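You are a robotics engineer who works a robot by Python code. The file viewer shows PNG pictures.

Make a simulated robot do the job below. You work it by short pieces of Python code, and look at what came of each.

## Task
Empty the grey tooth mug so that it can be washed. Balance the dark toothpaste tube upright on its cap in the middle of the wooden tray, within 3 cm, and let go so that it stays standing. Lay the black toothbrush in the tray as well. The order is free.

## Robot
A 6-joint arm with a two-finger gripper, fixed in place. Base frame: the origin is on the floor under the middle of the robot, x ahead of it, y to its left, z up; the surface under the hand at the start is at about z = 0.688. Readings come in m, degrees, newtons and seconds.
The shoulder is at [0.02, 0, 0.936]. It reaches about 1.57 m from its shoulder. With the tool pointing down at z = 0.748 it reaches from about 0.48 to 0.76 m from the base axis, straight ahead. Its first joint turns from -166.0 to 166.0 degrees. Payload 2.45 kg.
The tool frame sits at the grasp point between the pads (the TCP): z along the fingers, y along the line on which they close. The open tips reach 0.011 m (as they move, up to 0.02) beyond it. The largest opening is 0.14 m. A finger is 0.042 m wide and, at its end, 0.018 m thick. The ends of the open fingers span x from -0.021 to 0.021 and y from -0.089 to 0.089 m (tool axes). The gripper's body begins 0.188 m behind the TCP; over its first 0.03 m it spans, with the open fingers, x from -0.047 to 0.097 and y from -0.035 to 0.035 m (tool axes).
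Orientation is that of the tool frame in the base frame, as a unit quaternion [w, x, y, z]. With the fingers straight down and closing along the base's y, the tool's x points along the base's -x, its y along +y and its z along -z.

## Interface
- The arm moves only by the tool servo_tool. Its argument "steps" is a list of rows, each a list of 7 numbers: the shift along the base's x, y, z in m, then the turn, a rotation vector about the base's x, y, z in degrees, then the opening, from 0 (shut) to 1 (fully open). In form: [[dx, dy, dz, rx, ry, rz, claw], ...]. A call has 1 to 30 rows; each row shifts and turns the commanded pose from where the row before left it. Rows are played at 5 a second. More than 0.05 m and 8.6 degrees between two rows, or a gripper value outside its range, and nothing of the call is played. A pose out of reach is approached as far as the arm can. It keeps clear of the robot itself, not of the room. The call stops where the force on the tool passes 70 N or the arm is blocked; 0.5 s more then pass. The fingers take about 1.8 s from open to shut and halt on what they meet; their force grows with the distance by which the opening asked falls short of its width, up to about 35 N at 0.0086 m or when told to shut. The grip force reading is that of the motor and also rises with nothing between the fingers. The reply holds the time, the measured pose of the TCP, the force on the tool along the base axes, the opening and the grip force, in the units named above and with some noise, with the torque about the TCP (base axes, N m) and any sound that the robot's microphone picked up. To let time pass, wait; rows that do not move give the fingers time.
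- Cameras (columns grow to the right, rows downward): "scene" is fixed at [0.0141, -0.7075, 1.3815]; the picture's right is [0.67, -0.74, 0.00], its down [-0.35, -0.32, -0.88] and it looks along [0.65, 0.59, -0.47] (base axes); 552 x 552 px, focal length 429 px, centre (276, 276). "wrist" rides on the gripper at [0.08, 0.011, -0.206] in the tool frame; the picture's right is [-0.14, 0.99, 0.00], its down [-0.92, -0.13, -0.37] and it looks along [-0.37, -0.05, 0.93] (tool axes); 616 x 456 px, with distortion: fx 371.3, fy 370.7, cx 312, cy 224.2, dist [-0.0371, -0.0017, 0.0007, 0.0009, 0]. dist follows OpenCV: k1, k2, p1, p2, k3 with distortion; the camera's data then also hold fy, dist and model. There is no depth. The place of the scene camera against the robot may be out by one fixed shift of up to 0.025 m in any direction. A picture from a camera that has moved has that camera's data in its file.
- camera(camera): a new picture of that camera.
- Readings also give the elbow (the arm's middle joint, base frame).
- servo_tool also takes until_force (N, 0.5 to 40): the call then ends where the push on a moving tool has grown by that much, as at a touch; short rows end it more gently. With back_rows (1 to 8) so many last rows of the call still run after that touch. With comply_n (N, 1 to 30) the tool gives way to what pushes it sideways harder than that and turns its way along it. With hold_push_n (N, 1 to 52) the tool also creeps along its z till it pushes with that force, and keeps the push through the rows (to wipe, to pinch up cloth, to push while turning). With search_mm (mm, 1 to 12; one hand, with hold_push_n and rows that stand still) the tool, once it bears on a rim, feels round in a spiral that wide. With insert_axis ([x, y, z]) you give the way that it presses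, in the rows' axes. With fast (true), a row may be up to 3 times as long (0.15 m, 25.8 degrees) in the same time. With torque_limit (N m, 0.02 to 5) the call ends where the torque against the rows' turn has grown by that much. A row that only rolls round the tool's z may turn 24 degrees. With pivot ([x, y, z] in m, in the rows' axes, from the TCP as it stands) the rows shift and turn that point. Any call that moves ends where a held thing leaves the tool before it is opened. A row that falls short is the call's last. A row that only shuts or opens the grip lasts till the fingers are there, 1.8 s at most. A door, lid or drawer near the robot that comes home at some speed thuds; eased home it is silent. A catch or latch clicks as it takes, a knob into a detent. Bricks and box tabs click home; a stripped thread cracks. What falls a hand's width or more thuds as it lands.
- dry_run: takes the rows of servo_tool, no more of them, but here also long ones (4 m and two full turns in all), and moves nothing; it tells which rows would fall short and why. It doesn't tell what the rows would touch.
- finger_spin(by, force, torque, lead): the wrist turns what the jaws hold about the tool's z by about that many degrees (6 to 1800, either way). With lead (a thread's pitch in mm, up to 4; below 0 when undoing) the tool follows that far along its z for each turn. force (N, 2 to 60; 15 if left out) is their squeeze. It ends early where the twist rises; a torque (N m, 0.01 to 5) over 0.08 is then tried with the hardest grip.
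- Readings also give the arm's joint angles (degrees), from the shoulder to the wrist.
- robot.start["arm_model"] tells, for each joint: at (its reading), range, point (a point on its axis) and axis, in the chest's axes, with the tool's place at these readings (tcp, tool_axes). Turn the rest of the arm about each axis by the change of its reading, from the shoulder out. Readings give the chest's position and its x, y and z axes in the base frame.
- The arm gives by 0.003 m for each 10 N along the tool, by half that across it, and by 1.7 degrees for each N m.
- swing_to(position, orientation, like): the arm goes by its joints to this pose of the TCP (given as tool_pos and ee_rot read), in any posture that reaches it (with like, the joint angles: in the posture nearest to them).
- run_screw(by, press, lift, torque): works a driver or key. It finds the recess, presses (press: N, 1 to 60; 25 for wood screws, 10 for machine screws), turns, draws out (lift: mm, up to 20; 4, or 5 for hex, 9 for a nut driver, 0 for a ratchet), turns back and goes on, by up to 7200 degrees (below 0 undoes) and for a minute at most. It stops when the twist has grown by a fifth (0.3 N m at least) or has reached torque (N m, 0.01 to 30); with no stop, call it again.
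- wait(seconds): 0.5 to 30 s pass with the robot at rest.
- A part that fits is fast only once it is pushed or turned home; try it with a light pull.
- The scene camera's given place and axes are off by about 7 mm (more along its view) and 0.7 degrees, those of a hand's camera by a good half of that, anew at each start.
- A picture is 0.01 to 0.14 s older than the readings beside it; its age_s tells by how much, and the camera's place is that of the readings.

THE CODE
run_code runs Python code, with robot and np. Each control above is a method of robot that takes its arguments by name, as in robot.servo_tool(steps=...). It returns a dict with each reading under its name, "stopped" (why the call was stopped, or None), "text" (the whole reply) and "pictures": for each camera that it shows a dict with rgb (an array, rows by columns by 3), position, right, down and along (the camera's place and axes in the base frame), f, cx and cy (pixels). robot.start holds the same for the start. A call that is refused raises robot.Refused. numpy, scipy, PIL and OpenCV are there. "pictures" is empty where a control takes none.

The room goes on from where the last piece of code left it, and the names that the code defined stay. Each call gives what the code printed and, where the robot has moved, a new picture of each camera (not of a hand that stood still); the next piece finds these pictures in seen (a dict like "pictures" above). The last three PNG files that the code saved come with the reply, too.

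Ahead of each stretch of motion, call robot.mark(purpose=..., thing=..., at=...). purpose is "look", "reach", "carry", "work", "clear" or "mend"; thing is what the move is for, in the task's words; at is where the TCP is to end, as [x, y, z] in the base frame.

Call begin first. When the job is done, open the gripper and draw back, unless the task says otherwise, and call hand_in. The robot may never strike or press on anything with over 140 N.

Request:
begin()

```text
The code runs in /workdir/runs/start0.
time_s: 0.0
tool_pos: [0.5232, -0.4341, 1.098]
ee_rot: [0.0, 0.001, 1.0, -0.001]
force: [-0.1, 0.7, 0.1]
wrist_torque: [-0.02, -0.03, -0.01]
gripper_width: 0.1399
finger_force: 0.1
joint angles: [41.5, 9.5, 0.0, 107.5, 0.4, 63.3, -41.7]
elbow: [0.14, -0.1105, 1.6198]
chest position: [-0.0008, 0.0087, 0.9381]
chest axes: [[1.0, 0.0, 0.0009], [0.0, 1.0, -0.0098], [-0.0009, 0.0098, 1.0]]
at 0 s; pictures: scene, wrist
```

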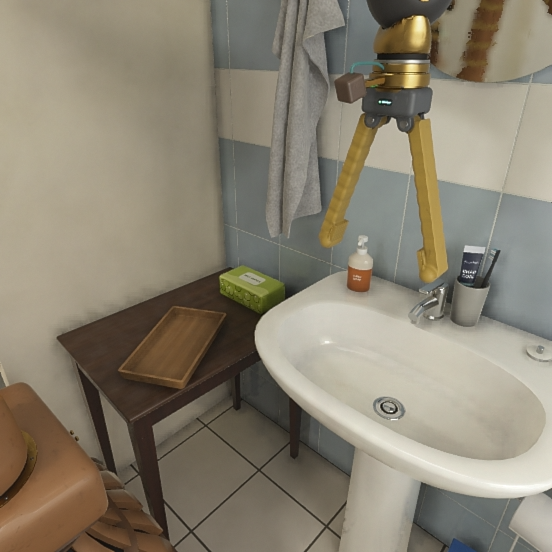

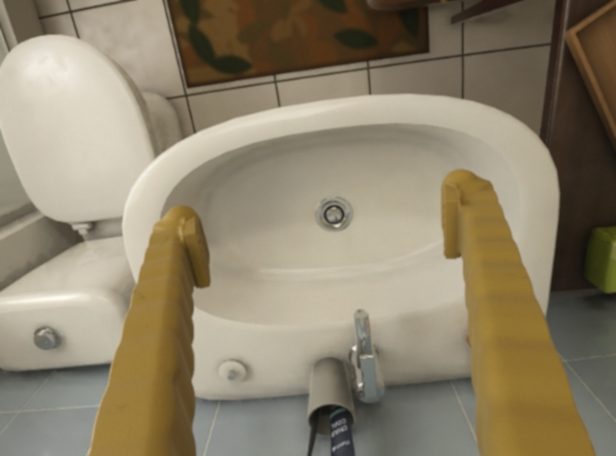

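```python
import numpy as np, cv2
from PIL import Image
s=robot.start
print(s.keys())
for k,v in s.items():
    if k not in('pictures',): print(k,v)
for n,p in s['pictures'].items():
    print(n,{k:v for k,v in p.items() if k!='rgb'})
def crop(p,box,sc,name):
    im=Image.fromarray(p['rgb'] if isinstance(p,dict) else p).crop(box)
    im=im.resize((int(im.width*sc),int(im.height*sc)),Image.BICUBIC); im.save(name)
P=s['pictures']
crop(P['scene'],(400,220,530,350),7,'a.png')
crop(P['scene'],(40,250,310,440),4,'b.png')
crop(P['wrist'],(270,300,410,456),6,'c.png')
```

```text
dict_keys(['stopped', 'text', 'time_s', 'tool_pos', 'ee_rot', 'force', 'wrist_torque', 'gripper_width', 'finger_force', 'joint angles', 'elbow', 'chest position', 'chest axes', 'pictures', 'arm_model'])
stopped None
text time_s: 0.0
tool_pos: [0.5232, -0.4341, 1.098]
ee_rot: [0.0, 0.001, 1.0, -0.001]
force: [-0.1, 0.7, 0.1]
wrist_torque: [-0.02, -0.03, -0.01]
gripper_width: 0.1399
finger_force: 0.1
joint angles: [41.5, 9.5, 0.0, 107.5, 0.4, 63.3, -41.7]
elbow: [0.14, -0.1105, 1.6198]
chest position: [-0.0008, 0.0087, 0.9381]
chest axes: [[1.0, 0.0, 0.0009], [0.0, 1.0, -0.0098], [-0.0009, 0.0098, 1.0]]
time_s 0.0
tool_pos [0.5232, -0.4341, 1.098]
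ee_rot [0.0, 0.001, 1.0, -0.001]
force [-0.1, 0.7, 0.1]
wrist_torque [-0.02, -0.03, -0.01]
gripper_width 0.1399
finger_force 0.1
joint angles [41.5, 9.5, 0.0, 107.5, 0.4, 63.3, -41.7]
elbow [0.14, -0.1105, 1.6198]
chest position [-0.0008, 0.0087, 0.9381]
chest axes [[1.0, 0.0, 0.0009], [0.0, 1.0, -0.0098], [-0.0009, 0.0098, 1.0]]
arm_model {'at': [41.55, 9.47, 0.0, 107.52, 0.43, 63.28, -41.74], 'range': [[-164.0, 164.0], [-84.0, 118.0], [0.0, 0.0], [2.0, 147.0], [-164.0, 164.0], [-115.0, 115.0], [-172.0, 172.0]], 'point': [[0.0206, -0.007, -0.2192], [0.0208, -0.0091, -0.0021], [0.0469, -0.0341, 0.2048], [0.1432, -0.1237, 0.6793], [0.2768, -0.2418, 0.641], [0.5261, -0.4611, 0.4689], [0.5261, -0.4599, 0.3989]], 'axis': [[-0.0009, 0.0098, -1.0], [0.6632, 0.7484, 0.0067], [0.0, 0.0, 0.0], [0.6632, 0.7484, 0.0067], [0.6665, -0.5865, -0.4601], [0.6658, 0.746, 0.0135], [0.0002, 0.0179, -0.9998]], 'slides': [False, False, False, False, False, False, False], 'tcp': [0.5262, -0.4554, 0.149], 'tool_axes': [[-1.0, 0.0001, -0.0002], [0.0001, 0.9998, 0.0179], [0.0002, 0.0179, -0.9998]]}
scene {'position': array([ 0.0141, -0.7075,  1.3815]), 'right': array([ 0.6712, -0.7412,  0.    ]), 'down': array([-0.35  , -0.3169, -0.8815]), 'along': array([ 0.6534,  0.5917, -0.4721]), 'f': 429.1, 'cx': 276.0, 'cy': 276.0, 'age_s': 0.089}
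wrist {'position': array([ 0.4431, -0.423 ,  1.3055]), 'right': array([ 0.1384,  0.9904, -0.0016]), 'down': array([ 0.92  , -0.1279,  0.3704]), 'along': array([ 0.3666, -0.0526, -0.9289]), 'f': 371.3, 'cx': 312.0, 'cy': 224.2, 'fy': 370.7, 'dist': array([-0.0371, -0.0017,  0.0007,  0.0009,  0.    ]), 'model': 'radial', 'age_s': 0.103}
at 0 s; pictures: a.png, b.png, c.png
```

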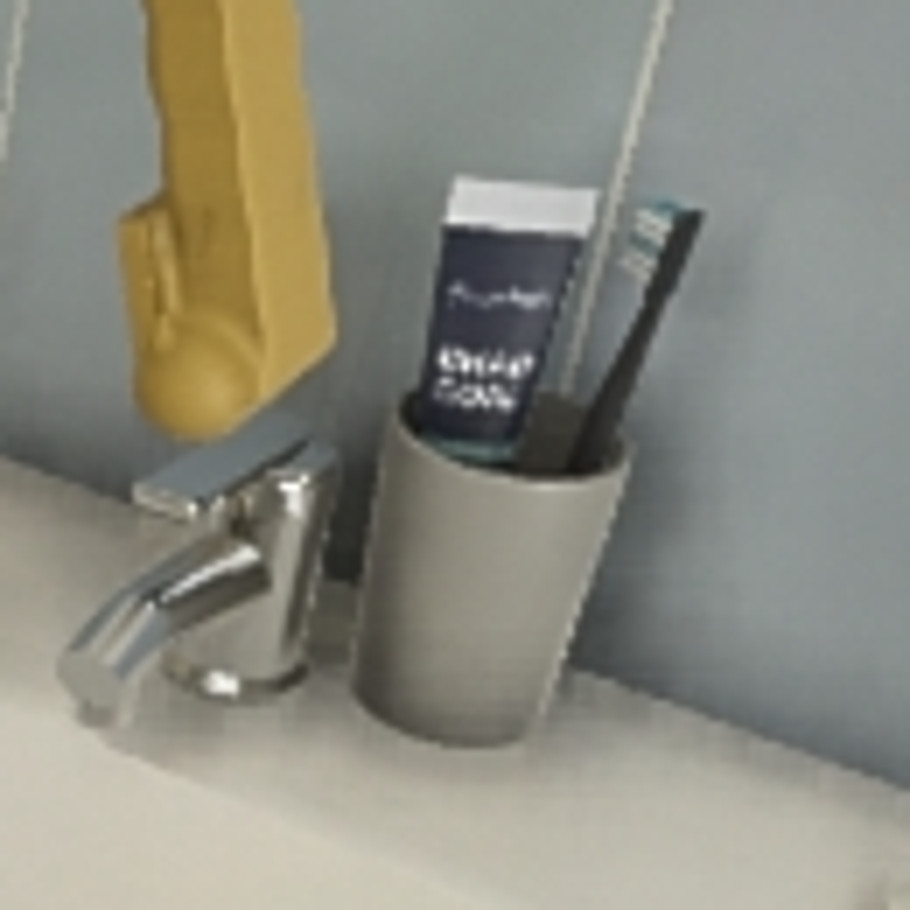

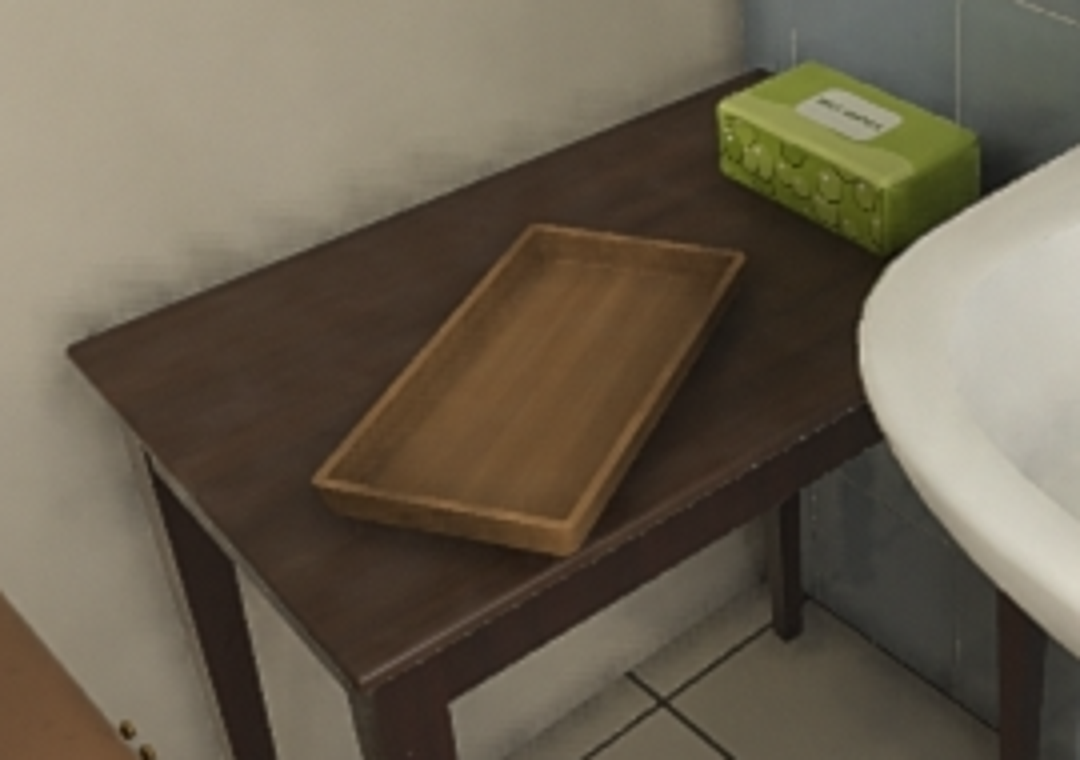

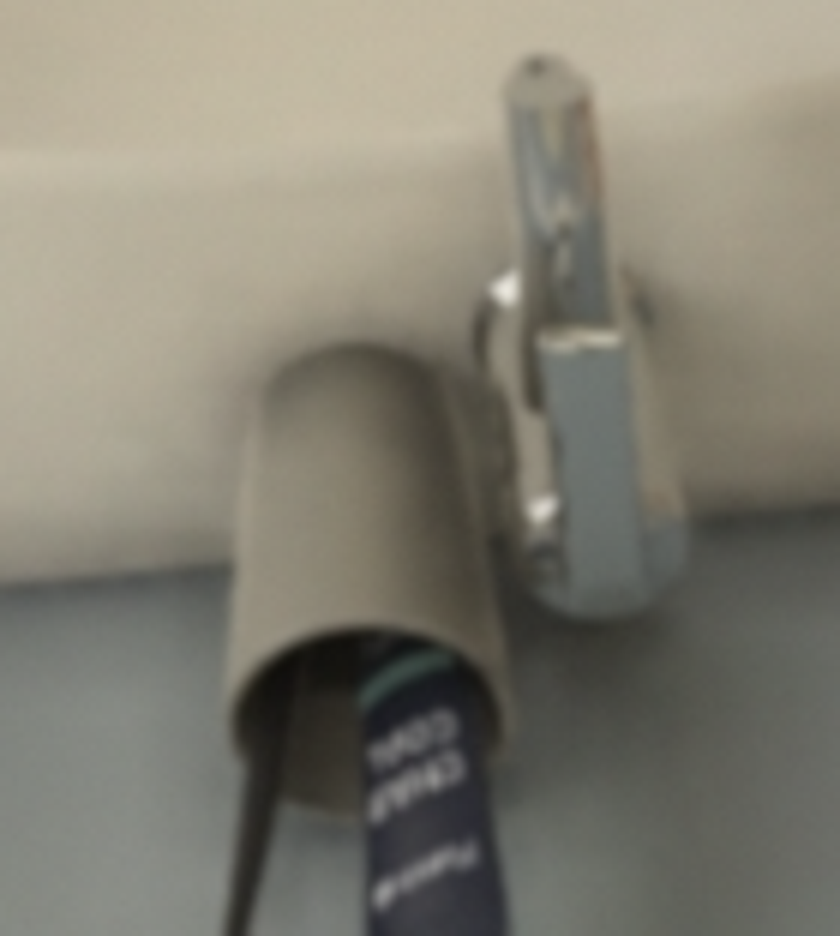

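```python
from scipy.spatial.transform import Rotation as Rot
np.set_printoptions(precision=4,suppress=True,linewidth=150)
def ray(p,u,v):
    if 'dist' in p:
        K=np.array([[p['f'],0,p['cx']],[0,p['fy'],p['cy']],[0,0,1.]])
        x,y=cv2.undistortPoints(np.array([[[u,v]]],float),K,np.array(p['dist'],float))[0,0]
    else:
        x=(u-p['cx'])/p['f']; y=(v-p['cy'])/p['f']
    d=np.array(p['along'])+x*np.array(p['right'])+y*np.array(p['down'])
    return np.array(p['position'],float),d/np.linalg.norm(d)
def proj(p,X):
    X=np.atleast_2d(np.array(X,float))-np.array(p['position'])
    c=np.stack([X@p['right'],X@p['down'],X@p['along']],1)
    if 'dist' in p:
        K=np.array([[p['f'],0,p['cx']],[0,p['fy'],p['cy']],[0,0,1.]])
        return cv2.projectPoints(c,np.zeros(3),np.zeros(3),K,np.array(p['dist'],float))[0][:,0]
    return np.stack([p['cx']+p['f']*c[:,0]/c[:,2],p['cy']+p['f']*c[:,1]/c[:,2]],1)
def tri(*obs):
    A=np.zeros((3,3));b=np.zeros(3);R=[]
    for p,u,v in obs:
        o,d=ray(p,u,v);M=np.eye(3)-np.outer(d,d);A+=M;b+=M@o;R.append((o,M))
    X=np.linalg.solve(A,b)
    return X,[round(float(np.linalg.norm(M@(X-o))),4) for o,M in R]
def onz(p,u,v,z):
    o,d=ray(p,u,v);return o+d*(z-o[2])/d[2]
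def onx(p,u,v,x):
    o,d=ray(p,u,v);return o+d*(x-o[0])/d[0]
S0=P['scene'];W0=P['wrist']
print('drain',tri((S0,389,407.5),(W0,333.5,213.5)))
print('knob',tri((S0,540.5,349),(W0,231,376)))
print('mug rim centre',tri((S0,400+515/7,220+435/7),(W0,270+372/6,300+720/6)))
print('lever front',tri((S0,400+165/7,220+497/7),(W0,270+580/6,300+340/6)))
print('spout tip',tri((S0,400+90/7,220+672/7),(W0,270+547/6,300+85/6)))
print('tray corner near-right',tri((S0,40+575/4,250+527/4),(W0,567,33)))
print('CHAR', tri((S0,400+485/7,220+362/7),(W0,270+415/6,300+788/6)))
print('finger',proj(S0,[[0.5232,-0.4341+0.07,1.098],[0.5232,-0.4341-0.07,1.098]]))
crop(W0,(500,0,616,320),3,'a.png')
crop(S0,(280,0,552,300),3.4,'b.png')
```

```text
drain (array([ 0.6738, -0.4249,  0.6975]), [0.009, 0.009])
knob (array([ 0.894 , -0.6305,  0.8286]), [0.0101, 0.0101])
mug rim centre (array([ 0.9199, -0.4666,  0.9134]), [0.0111, 0.0111])
lever front (array([ 0.7954, -0.4068,  0.924 ]), [0.0095, 0.0095])
spout tip (array([ 0.7602, -0.4064,  0.8792]), [0.0101, 0.0101])
tray corner near-right (array([ 0.4305, -0.0421,  0.7023]), [0.0019, 0.0019])
CHAR (array([ 0.9116, -0.4559,  0.9395]), [0.01, 0.01])
finger [[331.8611 252.2258]
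 [415.6224 281.3106]]
at 0 s; pictures: a.png, b.png
```

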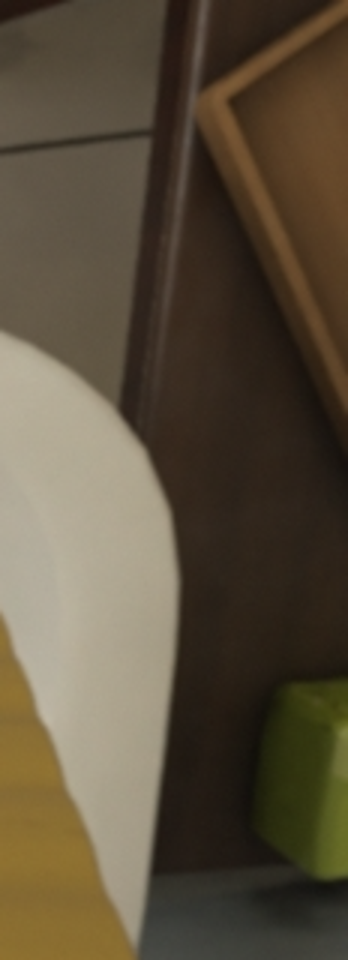

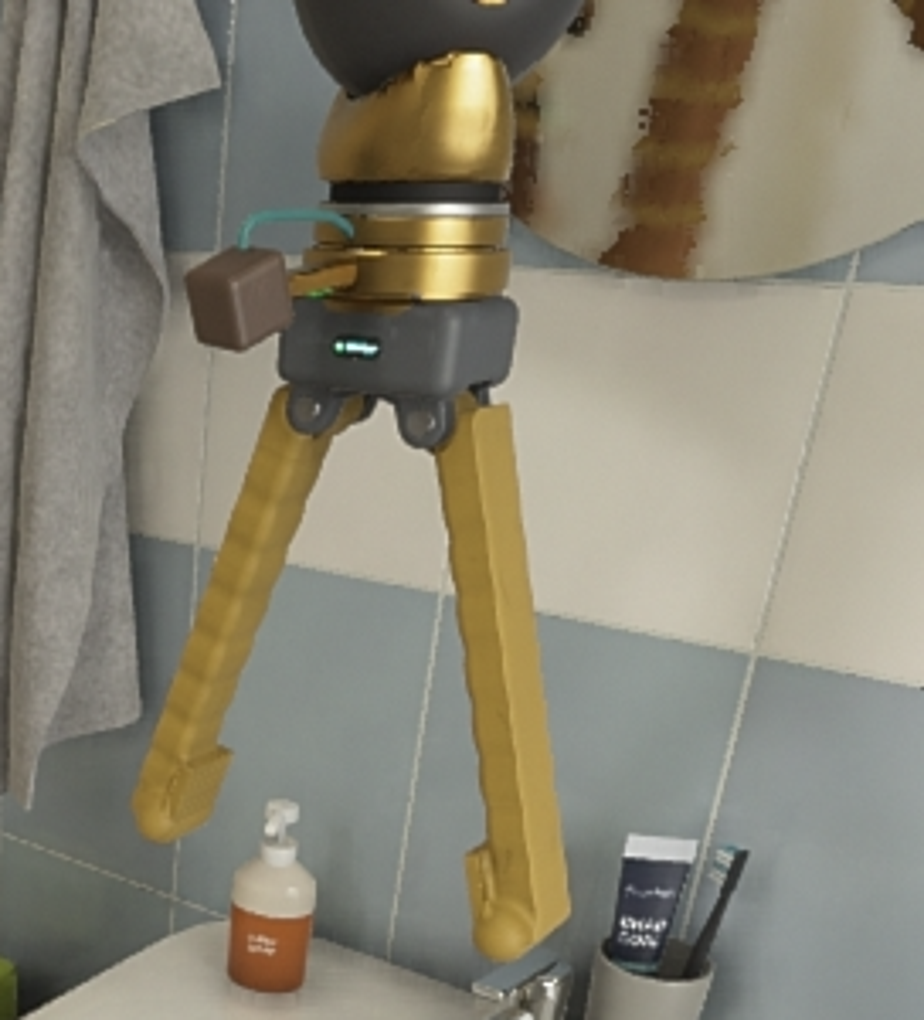

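```python
def avgpic(cam,n=8):
    ps=[robot.camera(camera=cam)['pictures'][cam] for _ in range(n)]
    p=dict(ps[-1]); p['rgb']=np.mean([q['rgb'].astype(float) for q in ps],0).round().astype(np.uint8)
    for k in('position','right','down','along'): p[k]=np.mean([q[k] for q in ps],0)
    return p
from PIL import ImageDraw
def zoom(p,box,sc,name,pts=None,step=10,gamma=1.0,lines=None):
    a=p['rgb'] if isinstance(p,dict) else p
    if gamma!=1: a=(255*(a/255.)**gamma).astype(np.uint8)
    im=Image.fromarray(a).crop(box)
    im=im.resize((int(im.width*sc),int(im.height*sc)),Image.BICUBIC)
    d=ImageDraw.Draw(im)
    f=lambda u,v:((u+.5-box[0])*sc,(v+.5-box[1])*sc)
    for u in range(-(-box[0]//step)*step,box[2],step):
        x=f(u,0)[0]; d.line([x,0,x,8],fill=(255,255,0)); d.text((x+2,8),str(u),fill=(255,255,0))
        for v in range(-(-box[1]//step)*step,box[3],step):
            y=f(0,v)[1]; d.point([(x,y),(x+1,y),(x,y+1),(x-1,y),(x,y-1)],fill=(0,255,255))
    for v in range(-(-box[1]//step)*step,box[3],step):
        y=f(0,v)[1]; d.line([0,y,8,y],fill=(255,255,0)); d.text((10,y-5),str(v),fill=(255,255,0))
    if pts is not None:
        for u,v in pts:
            x,y=f(u,v); d.ellipse([x-2,y-2,x+2,y+2],outline=(255,0,0))
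    if lines is not None:
        for L in lines: d.line([f(u,v) for u,v in L],fill=(255,0,0))
    im.save(name)
S0=avgpic('scene');W0=avgpic('wrist')
print({k:v for k,v in W0.items() if k!='rgb'})
zoom(S0,(310,205,460,295),7,'a.png')
zoom(W0,(140,160,520,300),3,'b.png',step=20)
zoom(S0,(440,235,515,335),10,'c.png',gamma=0.7)
```

```text
{'position': array([ 0.4431, -0.423 ,  1.3055]), 'right': array([ 0.1384,  0.9904, -0.0016]), 'down': array([ 0.92  , -0.1279,  0.3704]), 'along': array([ 0.3666, -0.0526, -0.9289]), 'f': 371.3, 'cx': 312.0, 'cy': 224.2, 'fy': 370.7, 'dist': array([-0.0371, -0.0017,  0.0007,  0.0009,  0.    ]), 'model': 'radial', 'age_s': 0.103}
at 0 s; pictures: a.png, b.png, c.png
```

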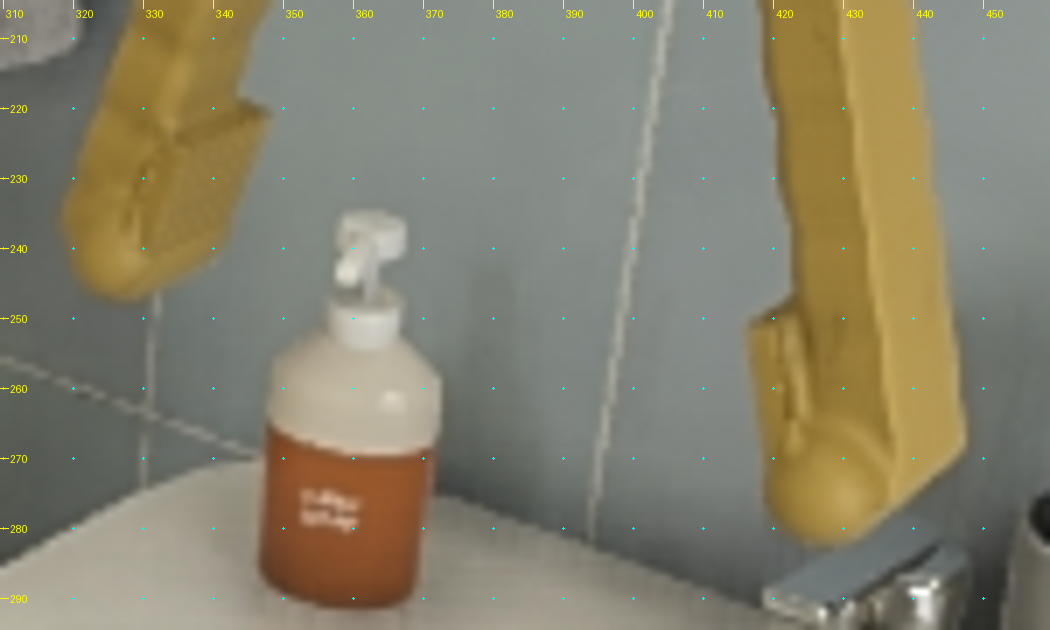

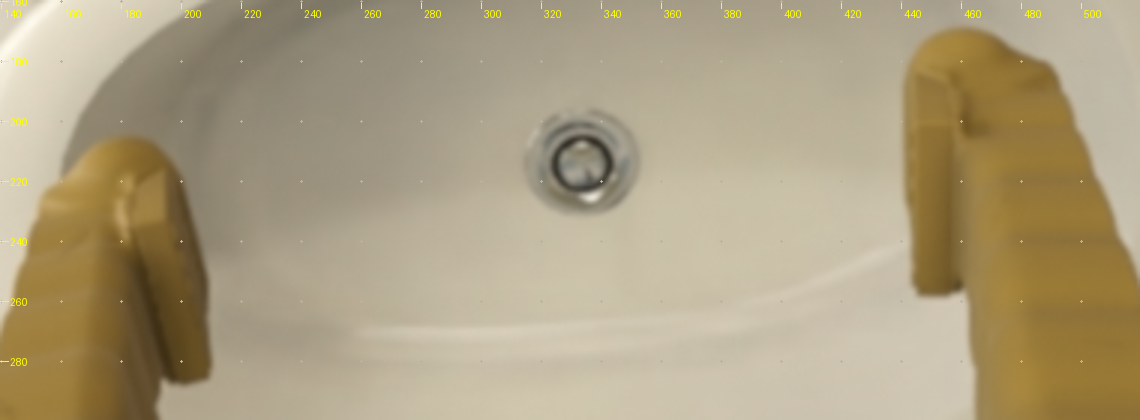

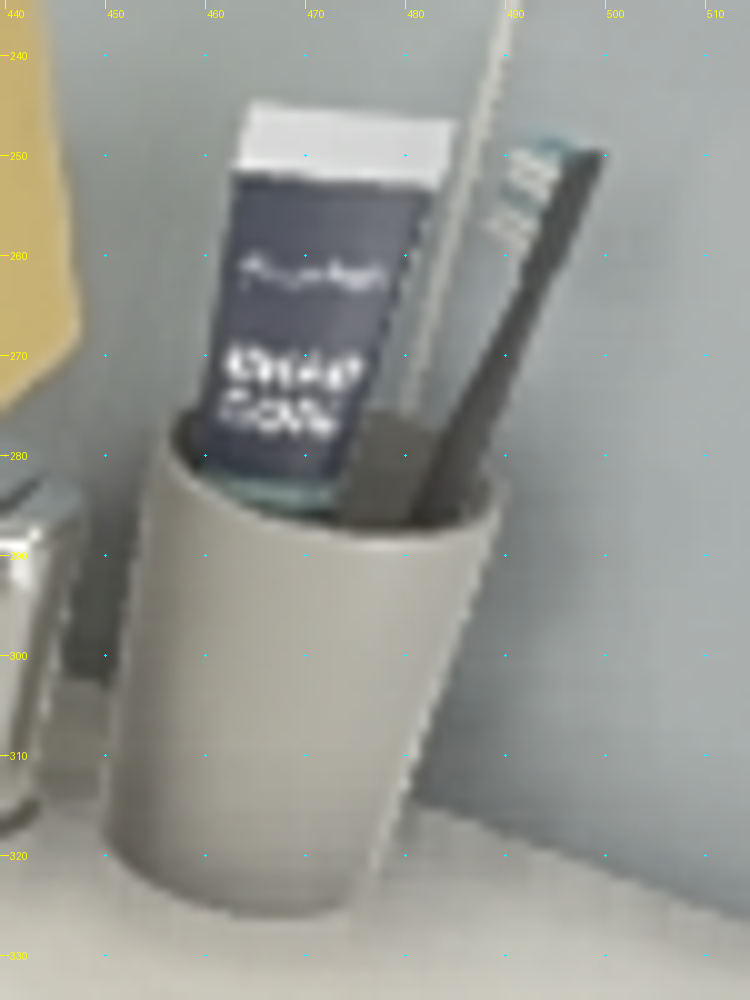

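```python
from scipy.optimize import least_squares
def Rq(q): return Rot.from_quat([q[1],q[2],q[3],q[0]])
def adj(p,dp,dr):
    q=dict(p);R=Rot.from_rotvec(dr)
    q['position']=np.array(p['position'])+dp
    for k in('right','down','along'): q[k]=R.apply(np.array(p[k]))
    return q
T0=np.array(s['tool_pos']);R0=Rq(s['ee_rot'])
m=[((388.5,407),(333.5,213.7)),((540,348.5),(231,376)),((473,281.6),(331.5,419.5)),((423,290.5),(366.2,356.2)),((412.4,315.5),(360.7,313.7)),((468.8,271.2),(338.7,430.8)),((183.3,381.3),(566,33))]
def res(x):
    S=adj(S0,x[:3],x[3:6]);W=adj(W0,R0.apply(x[6:9]),R0.apply(x[9:12]));a,b,c=x[12:15]
    r=list(x[:3]/0.016)+list(x[3:6]/0.008)+list(x[6:9]/0.003)+list(x[9:12]/0.005)
    pt=lambda i,j:T0+R0.apply([i*a,j*b,c])
    for (i,j),uv in {(1,1):(442,201),(-1,1):(444,257),(1,-1):(194.5,233),(-1,-1):(210,285.5)}.items(): r+=list((proj(W,pt(i,j))[0]-uv)/1.5)
    for (i,j),uv in {(1,1):(334.5,224.5),(-1,1):(348,221),(1,-1):(416.3,251)}.items(): r+=list((proj(S,pt(i,j))[0]-uv)/1.)
    for k,(us,uw) in enumerate(m):
        X=x[15+3*k:18+3*k]; r+=list(proj(S,X)[0]-us)+list(proj(W,X)[0]-uw)
    return np.array(r)
x0=np.r_[np.zeros(12),0.017,0.06,-0.025,np.concatenate([tri((S0,*a),(W0,*b))[0] for a,b in m])]
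o=least_squares(res,x0,x_scale=0.01);x=o.x
print(x[:15]);print(x[15:].reshape(-1,3));print(res(x).round(1))
S=adj(S0,x[:3],x[3:6]);W=adj(W0,R0.apply(x[6:9]),R0.apply(x[9:12]))
zt=x[-1]
C=np.array([onz(S,40+u/4-.5,250+v/4-.5,zt) for u,v in[(313,483),(575,527),(746,254),(530,224)]]);print(C,C.mean(0),np.linalg.norm(C-np.roll(C,1,0),axis=1))
xm=x[15+6]
for n,uv in dict(btop=(498,249.5),bneck=(492,264),brim=(485,281),tl=(464.5,244.5),tr=(485,246.7)).items(): print(n,onx(S,*uv,xm),onx(S,*uv,xm+.02))
print('wall',[onz(W,u,v,0.80) for u,v in[(270,397),(410,384)]],[onz(S,u,v,0.80) for u,v in[(481,314.5),(515,326.5)]])
```

```text
[ 0.0007  0.0041 -0.0174  0.0001  0.0024  0.0046  0.0013 -0.003  -0.0006  0.0034  0.0001  0.0026  0.0158  0.0634 -0.0328]
[[ 0.6735 -0.424   0.6829]
 [ 0.8843 -0.6289  0.8259]
 [ 0.9136 -0.4662  0.9062]
 [ 0.7977 -0.4051  0.91  ]
 [ 0.7624 -0.4045  0.8637]
 [ 0.9057 -0.4558  0.9323]
 [ 0.4286 -0.0338  0.6812]]
[ 0.   0.3 -1.1  0.   0.3  0.6  0.4 -1.  -0.2  0.7  0.   0.5  0.6 -0.2 -0.4  0.   0.1 -0.  -0.4  0.   0.9  1.5 -0.3 -0.7 -0.2 -0.6 -0.5  0.1 -0.3
  0.3  0.4 -0.3  0.2 -0.3 -0.2  0.1 -0.1  0.1  0.  -0.   0.  -0.  -0.8  0.2 -0.4  0.4  0.4 -0.3  0.2 -0.3  0.   0.   0.  -0. ]
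[[ 0.3466  0.1132  0.6812]
 [ 0.4287 -0.0335  0.6812]
 [ 0.687   0.1086  0.6812]
 [ 0.6058  0.2583  0.6812]] [0.517  0.1117 0.6812] [0.2971 0.1682 0.2948 0.1703]
btop [ 0.9136 -0.4986  0.994 ] [ 0.9336 -0.4941  0.9858]
bneck [ 0.9136 -0.4946  0.9594] [ 0.9336 -0.49    0.9504]
brim [ 0.9136 -0.4898  0.9169] [ 0.9336 -0.4851  0.9069]
tl [ 0.9136 -0.4316  0.9851] [ 0.9336 -0.4256  0.9767]
tr [ 0.9136 -0.473   0.9925] [ 0.9336 -0.4678  0.9843]
wall [array([ 0.967 , -0.5808,  0.8   ]), array([ 0.9707, -0.327 ,  0.8   ])] [array([ 0.9733, -0.4858,  0.8   ]), array([ 0.9749, -0.5609,  0.8   ])]
at 0 s; pictures: none, as the robot has not moved
```

```python
from scipy.spatial.transform import Slerp, RotationSpline
from scipy.interpolate import PchipInterpolator, CubicSpline
Rd=Rot.from_matrix(np.diag([-1.,1,-1]))
def Rt(yaw,tilt,roll=0): return Rot.from_euler('z',yaw,degrees=True)*Rot.from_euler('y',-tilt,degrees=True)*Rd*Rot.from_euler('z',roll,degrees=True)
st=dict(p=T0.copy(),R=R0,g=1.0)
def rows_from(ps,Rs,gs):
    return [list(map(float,ps[i+1]-ps[i]))+list(map(float,(Rs[i+1]*Rs[i].inv()).as_rotvec(degrees=True)))+[float(np.clip(gs[i+1],0,1))] for i in range(len(ps)-1)]
def plan(wps,v=0.04,w=7.0,start=None,ramp=3,nmin=3):
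    a=start or st
    ps=np.array([a['p']]+[np.array(q[0],float) for q in wps]);Rs=[a['R']]+[q[1] for q in wps];gs=[a['g']]+[q[2] for q in wps]
    d=[max(np.linalg.norm(ps[i+1]-ps[i])/(wps[i][3] if len(wps[i])>3 else v),np.degrees((Rs[i+1]*Rs[i].inv()).magnitude())/w,1e-3) for i in range(len(wps))]
    t=np.r_[0,np.cumsum(d)]
    n=max(nmin,int(np.ceil(t[-1]+ramp-1)))
    while True:
        k=np.arange(n); vel=np.minimum(1,np.minimum((k+1)/ramp,(n-k)/ramp))
        tt=np.clip(np.r_[0,np.cumsum(vel)]/vel.sum()*t[-1],0,t[-1])
        pp=PchipInterpolator(t,ps)(tt);RR=Slerp(t,Rot.concatenate(Rs))(tt);gg=np.interp(tt,t,gs)
        r=np.array(rows_from(pp,RR,gg))
        if np.linalg.norm(r[:,:3],axis=1).max()<0.0495 and np.linalg.norm(r[:,3:6],axis=1).max()<8.5: break
        n+=1
    plan.last=(pp,RR,gg)
    return r.tolist()
def run(rows,**kw):
    global last
    last=r=robot.servo_tool(steps=rows,**kw)
    st['p']=np.array(r['tool_pos']);st['R']=Rq(r['ee_rot']);st['g']=rows[-1][6]
    print(r['text']);return r
B=np.array([0.92,-0.492,0.955])
R1=Rt(45,55);p1=B-0.14*R1.apply([0,0,1])
rows=plan([(p1,R1,1.0)]);print(p1,len(rows))
print(robot.dry_run(steps=rows)['text'])
def dry(wps):
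    ps=[st['p']]+[np.array(q[0],float) for q in wps];Rs=[st['R']]+[q[1] for q in wps]
    print(robot.dry_run(steps=rows_from(ps,Rs,[st['g']]*len(ps)))['text'])
dry([(p1,R1),(B,R1),(B+[0,0,.13],R1),((0.62,0.0,0.98),Rt(29,0)),((0.59,0.09,0.68),Rt(29,-30))])
dry([((0.92,-0.45,0.96),Rt(25,55)),((0.92,-0.45,1.1),Rt(25,55)),((0.55,0.05,1.05),Rt(25,55)),((0.517,0.11,0.81),Rt(25,55))])
```

```text
[ 0.8389 -0.5731  1.0353] 13
every row is in reach
every row is in reach
would fall short: row 3, 4 (row 3: joint 3 at its end (1 is at the shoulder); short by 0.074 m and 0.0 degrees; no clear posture reaches the last pose from here)
at 0 s; pictures: scene, wrist
```

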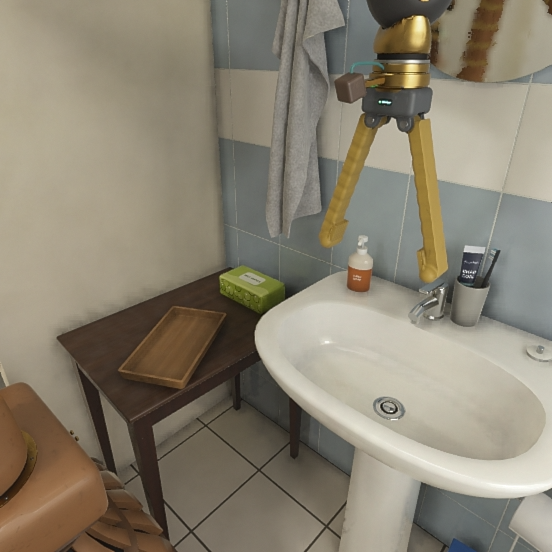

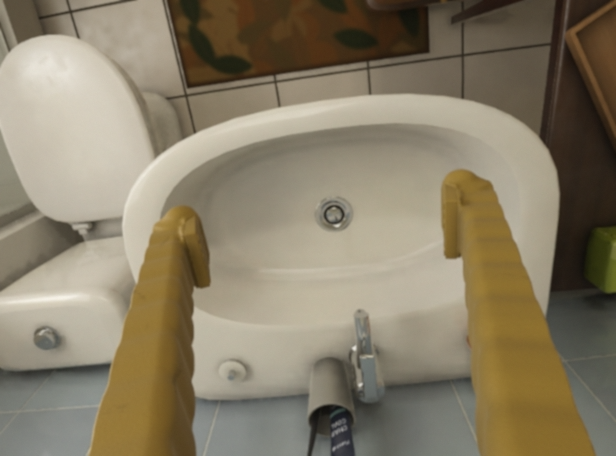

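```python
robot.mark(purpose="reach",thing="black toothbrush",at=[0.92,-0.492,0.955])
r=run(plan([(p1,R1,0.6)]))
S1=avgpic('scene');W1=avgpic('wrist');T1=st['p'].copy();Rm1=st['R']
zoom(W1,(230,80,410,330),4,'a.png',gamma=0.7,step=20)
```

```text
time_s: 4.0
tool_pos: [0.841, -0.5743, 1.036]
ee_rot: [0.427, -0.343, 0.819, 0.175]
force: [0.2, 0.3, -0.2]
wrist_torque: [-0.01, 0.01, 0.04]
gripper_width: 0.083
finger_force: 0.1
joint angles: [50.5, 40.9, 0.0, 78.1, 56.7, 78.1, -117.1]
elbow: [0.3342, -0.3813, 1.4341]
joints allow a turn about the tool's z of: [290.0, -50.0]
chest position: [-0.0008, 0.0087, 0.9381]
chest axes: [[1.0, 0.0, 0.0009], [0.0, 1.0, -0.0097], [-0.0009, 0.0097, 1.0]]
at 4 s; pictures: scene, wrist, a.png
```

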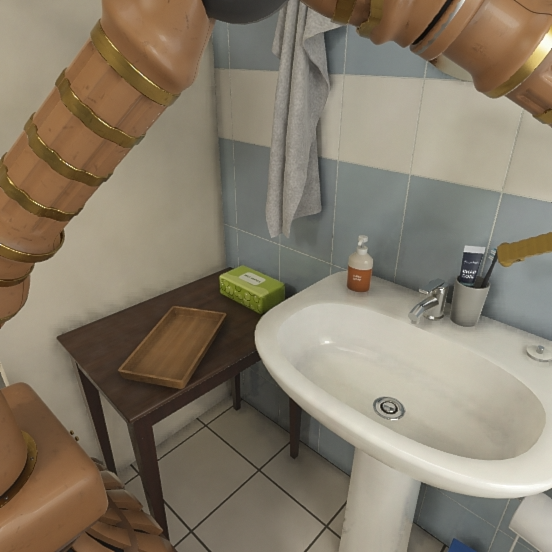

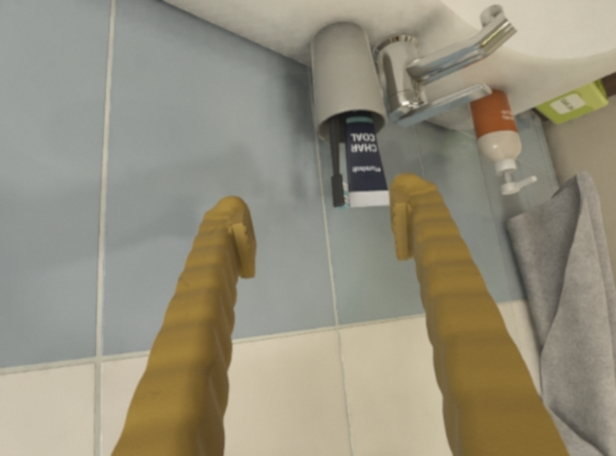

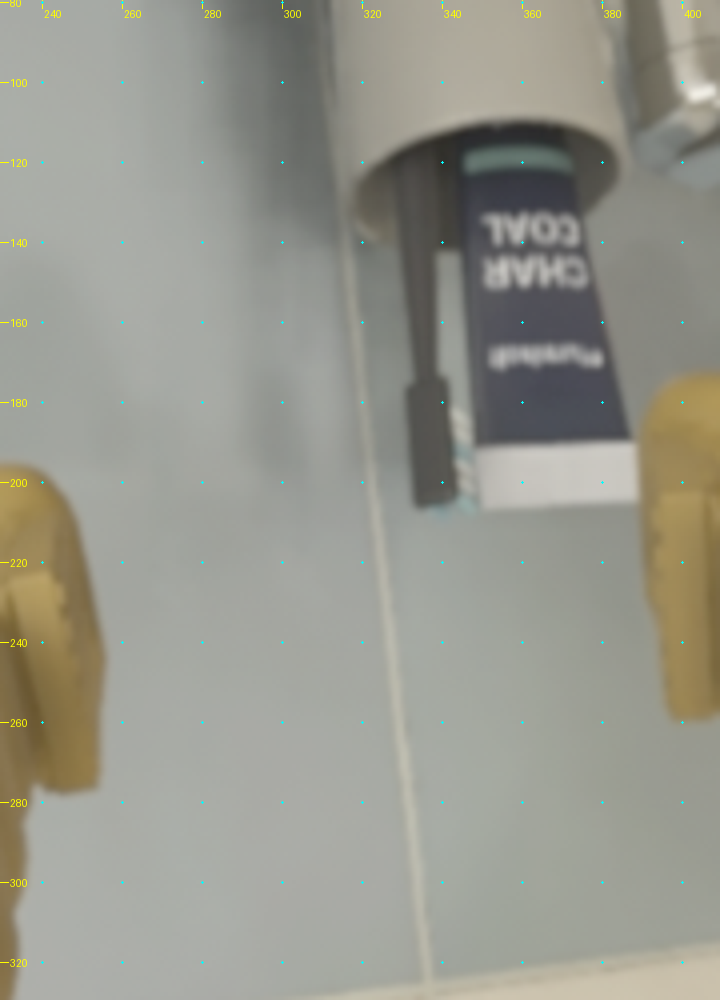

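```python
zoom(W1,(300,0,616,215),3.6,'a.png',gamma=0.8,step=20)
zoom(S1,(395,235,515,335),9,'b.png',gamma=0.8)
zoom(W0,(295,300,395,456),7,'c.png',gamma=0.7)
```

```text
at 4 s; pictures: a.png, b.png, c.png
```

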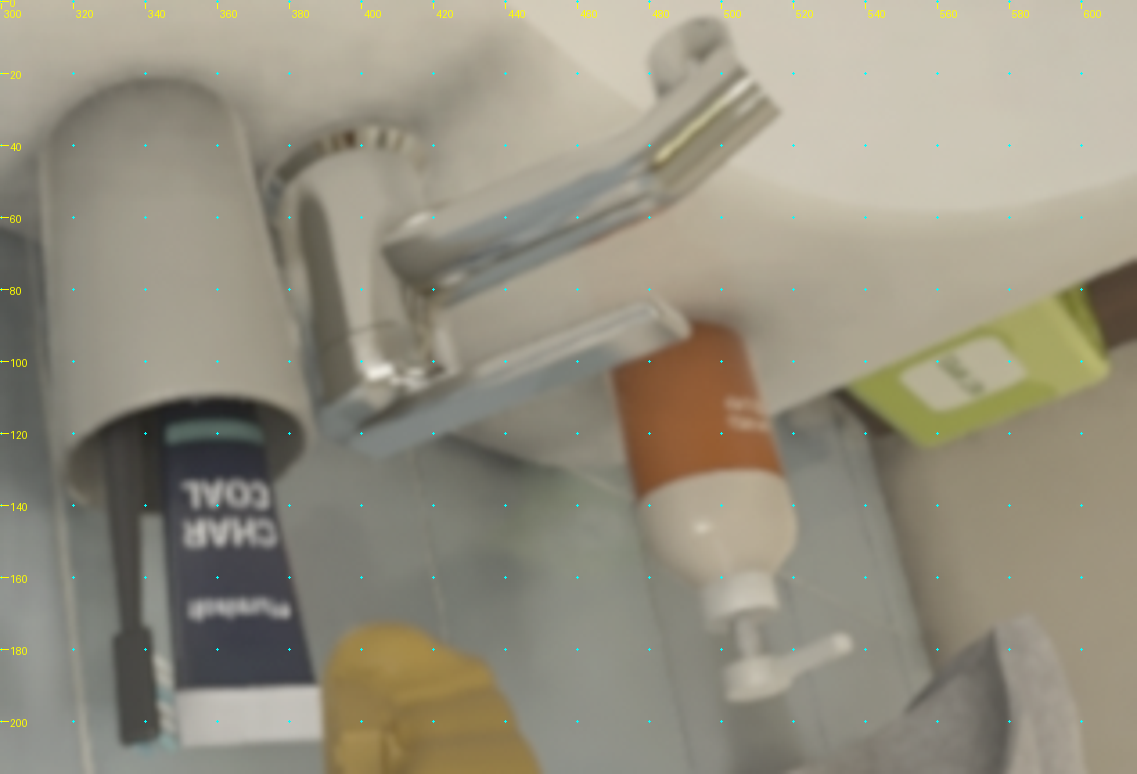

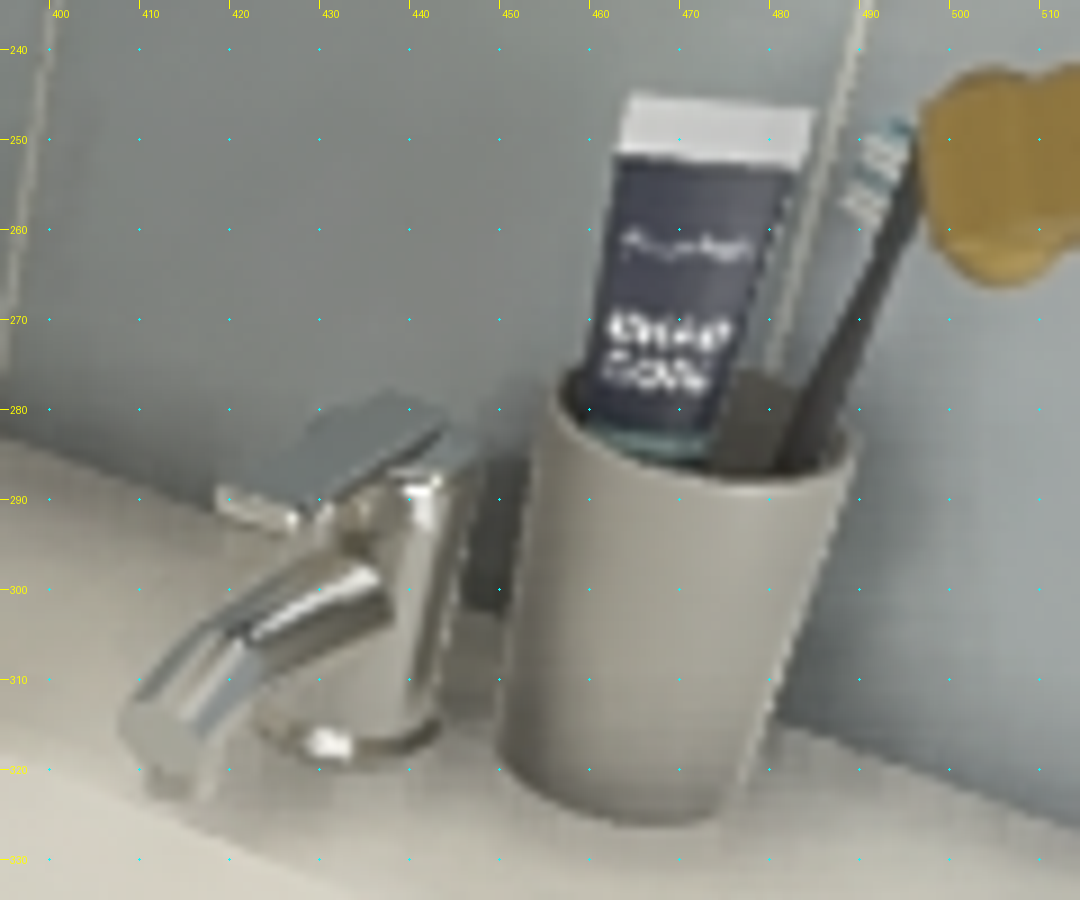

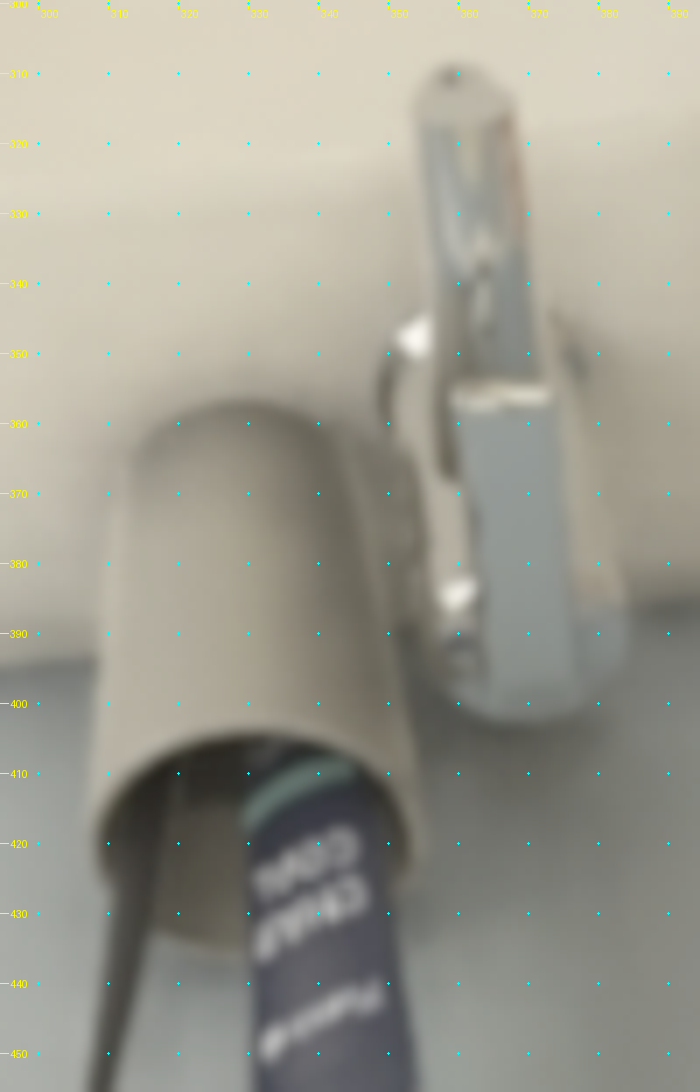

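```python
zoom(W1,(310,100,400,215),9,'a.png',gamma=0.6,step=10)
zoom(S1,(320,140,552,290),5,'b.png',gamma=0.9)
zoom(W1,(80,280,540,380),2.6,'c.png',step=20)
```

```text
at 4 s; pictures: a.png, b.png, c.png
```

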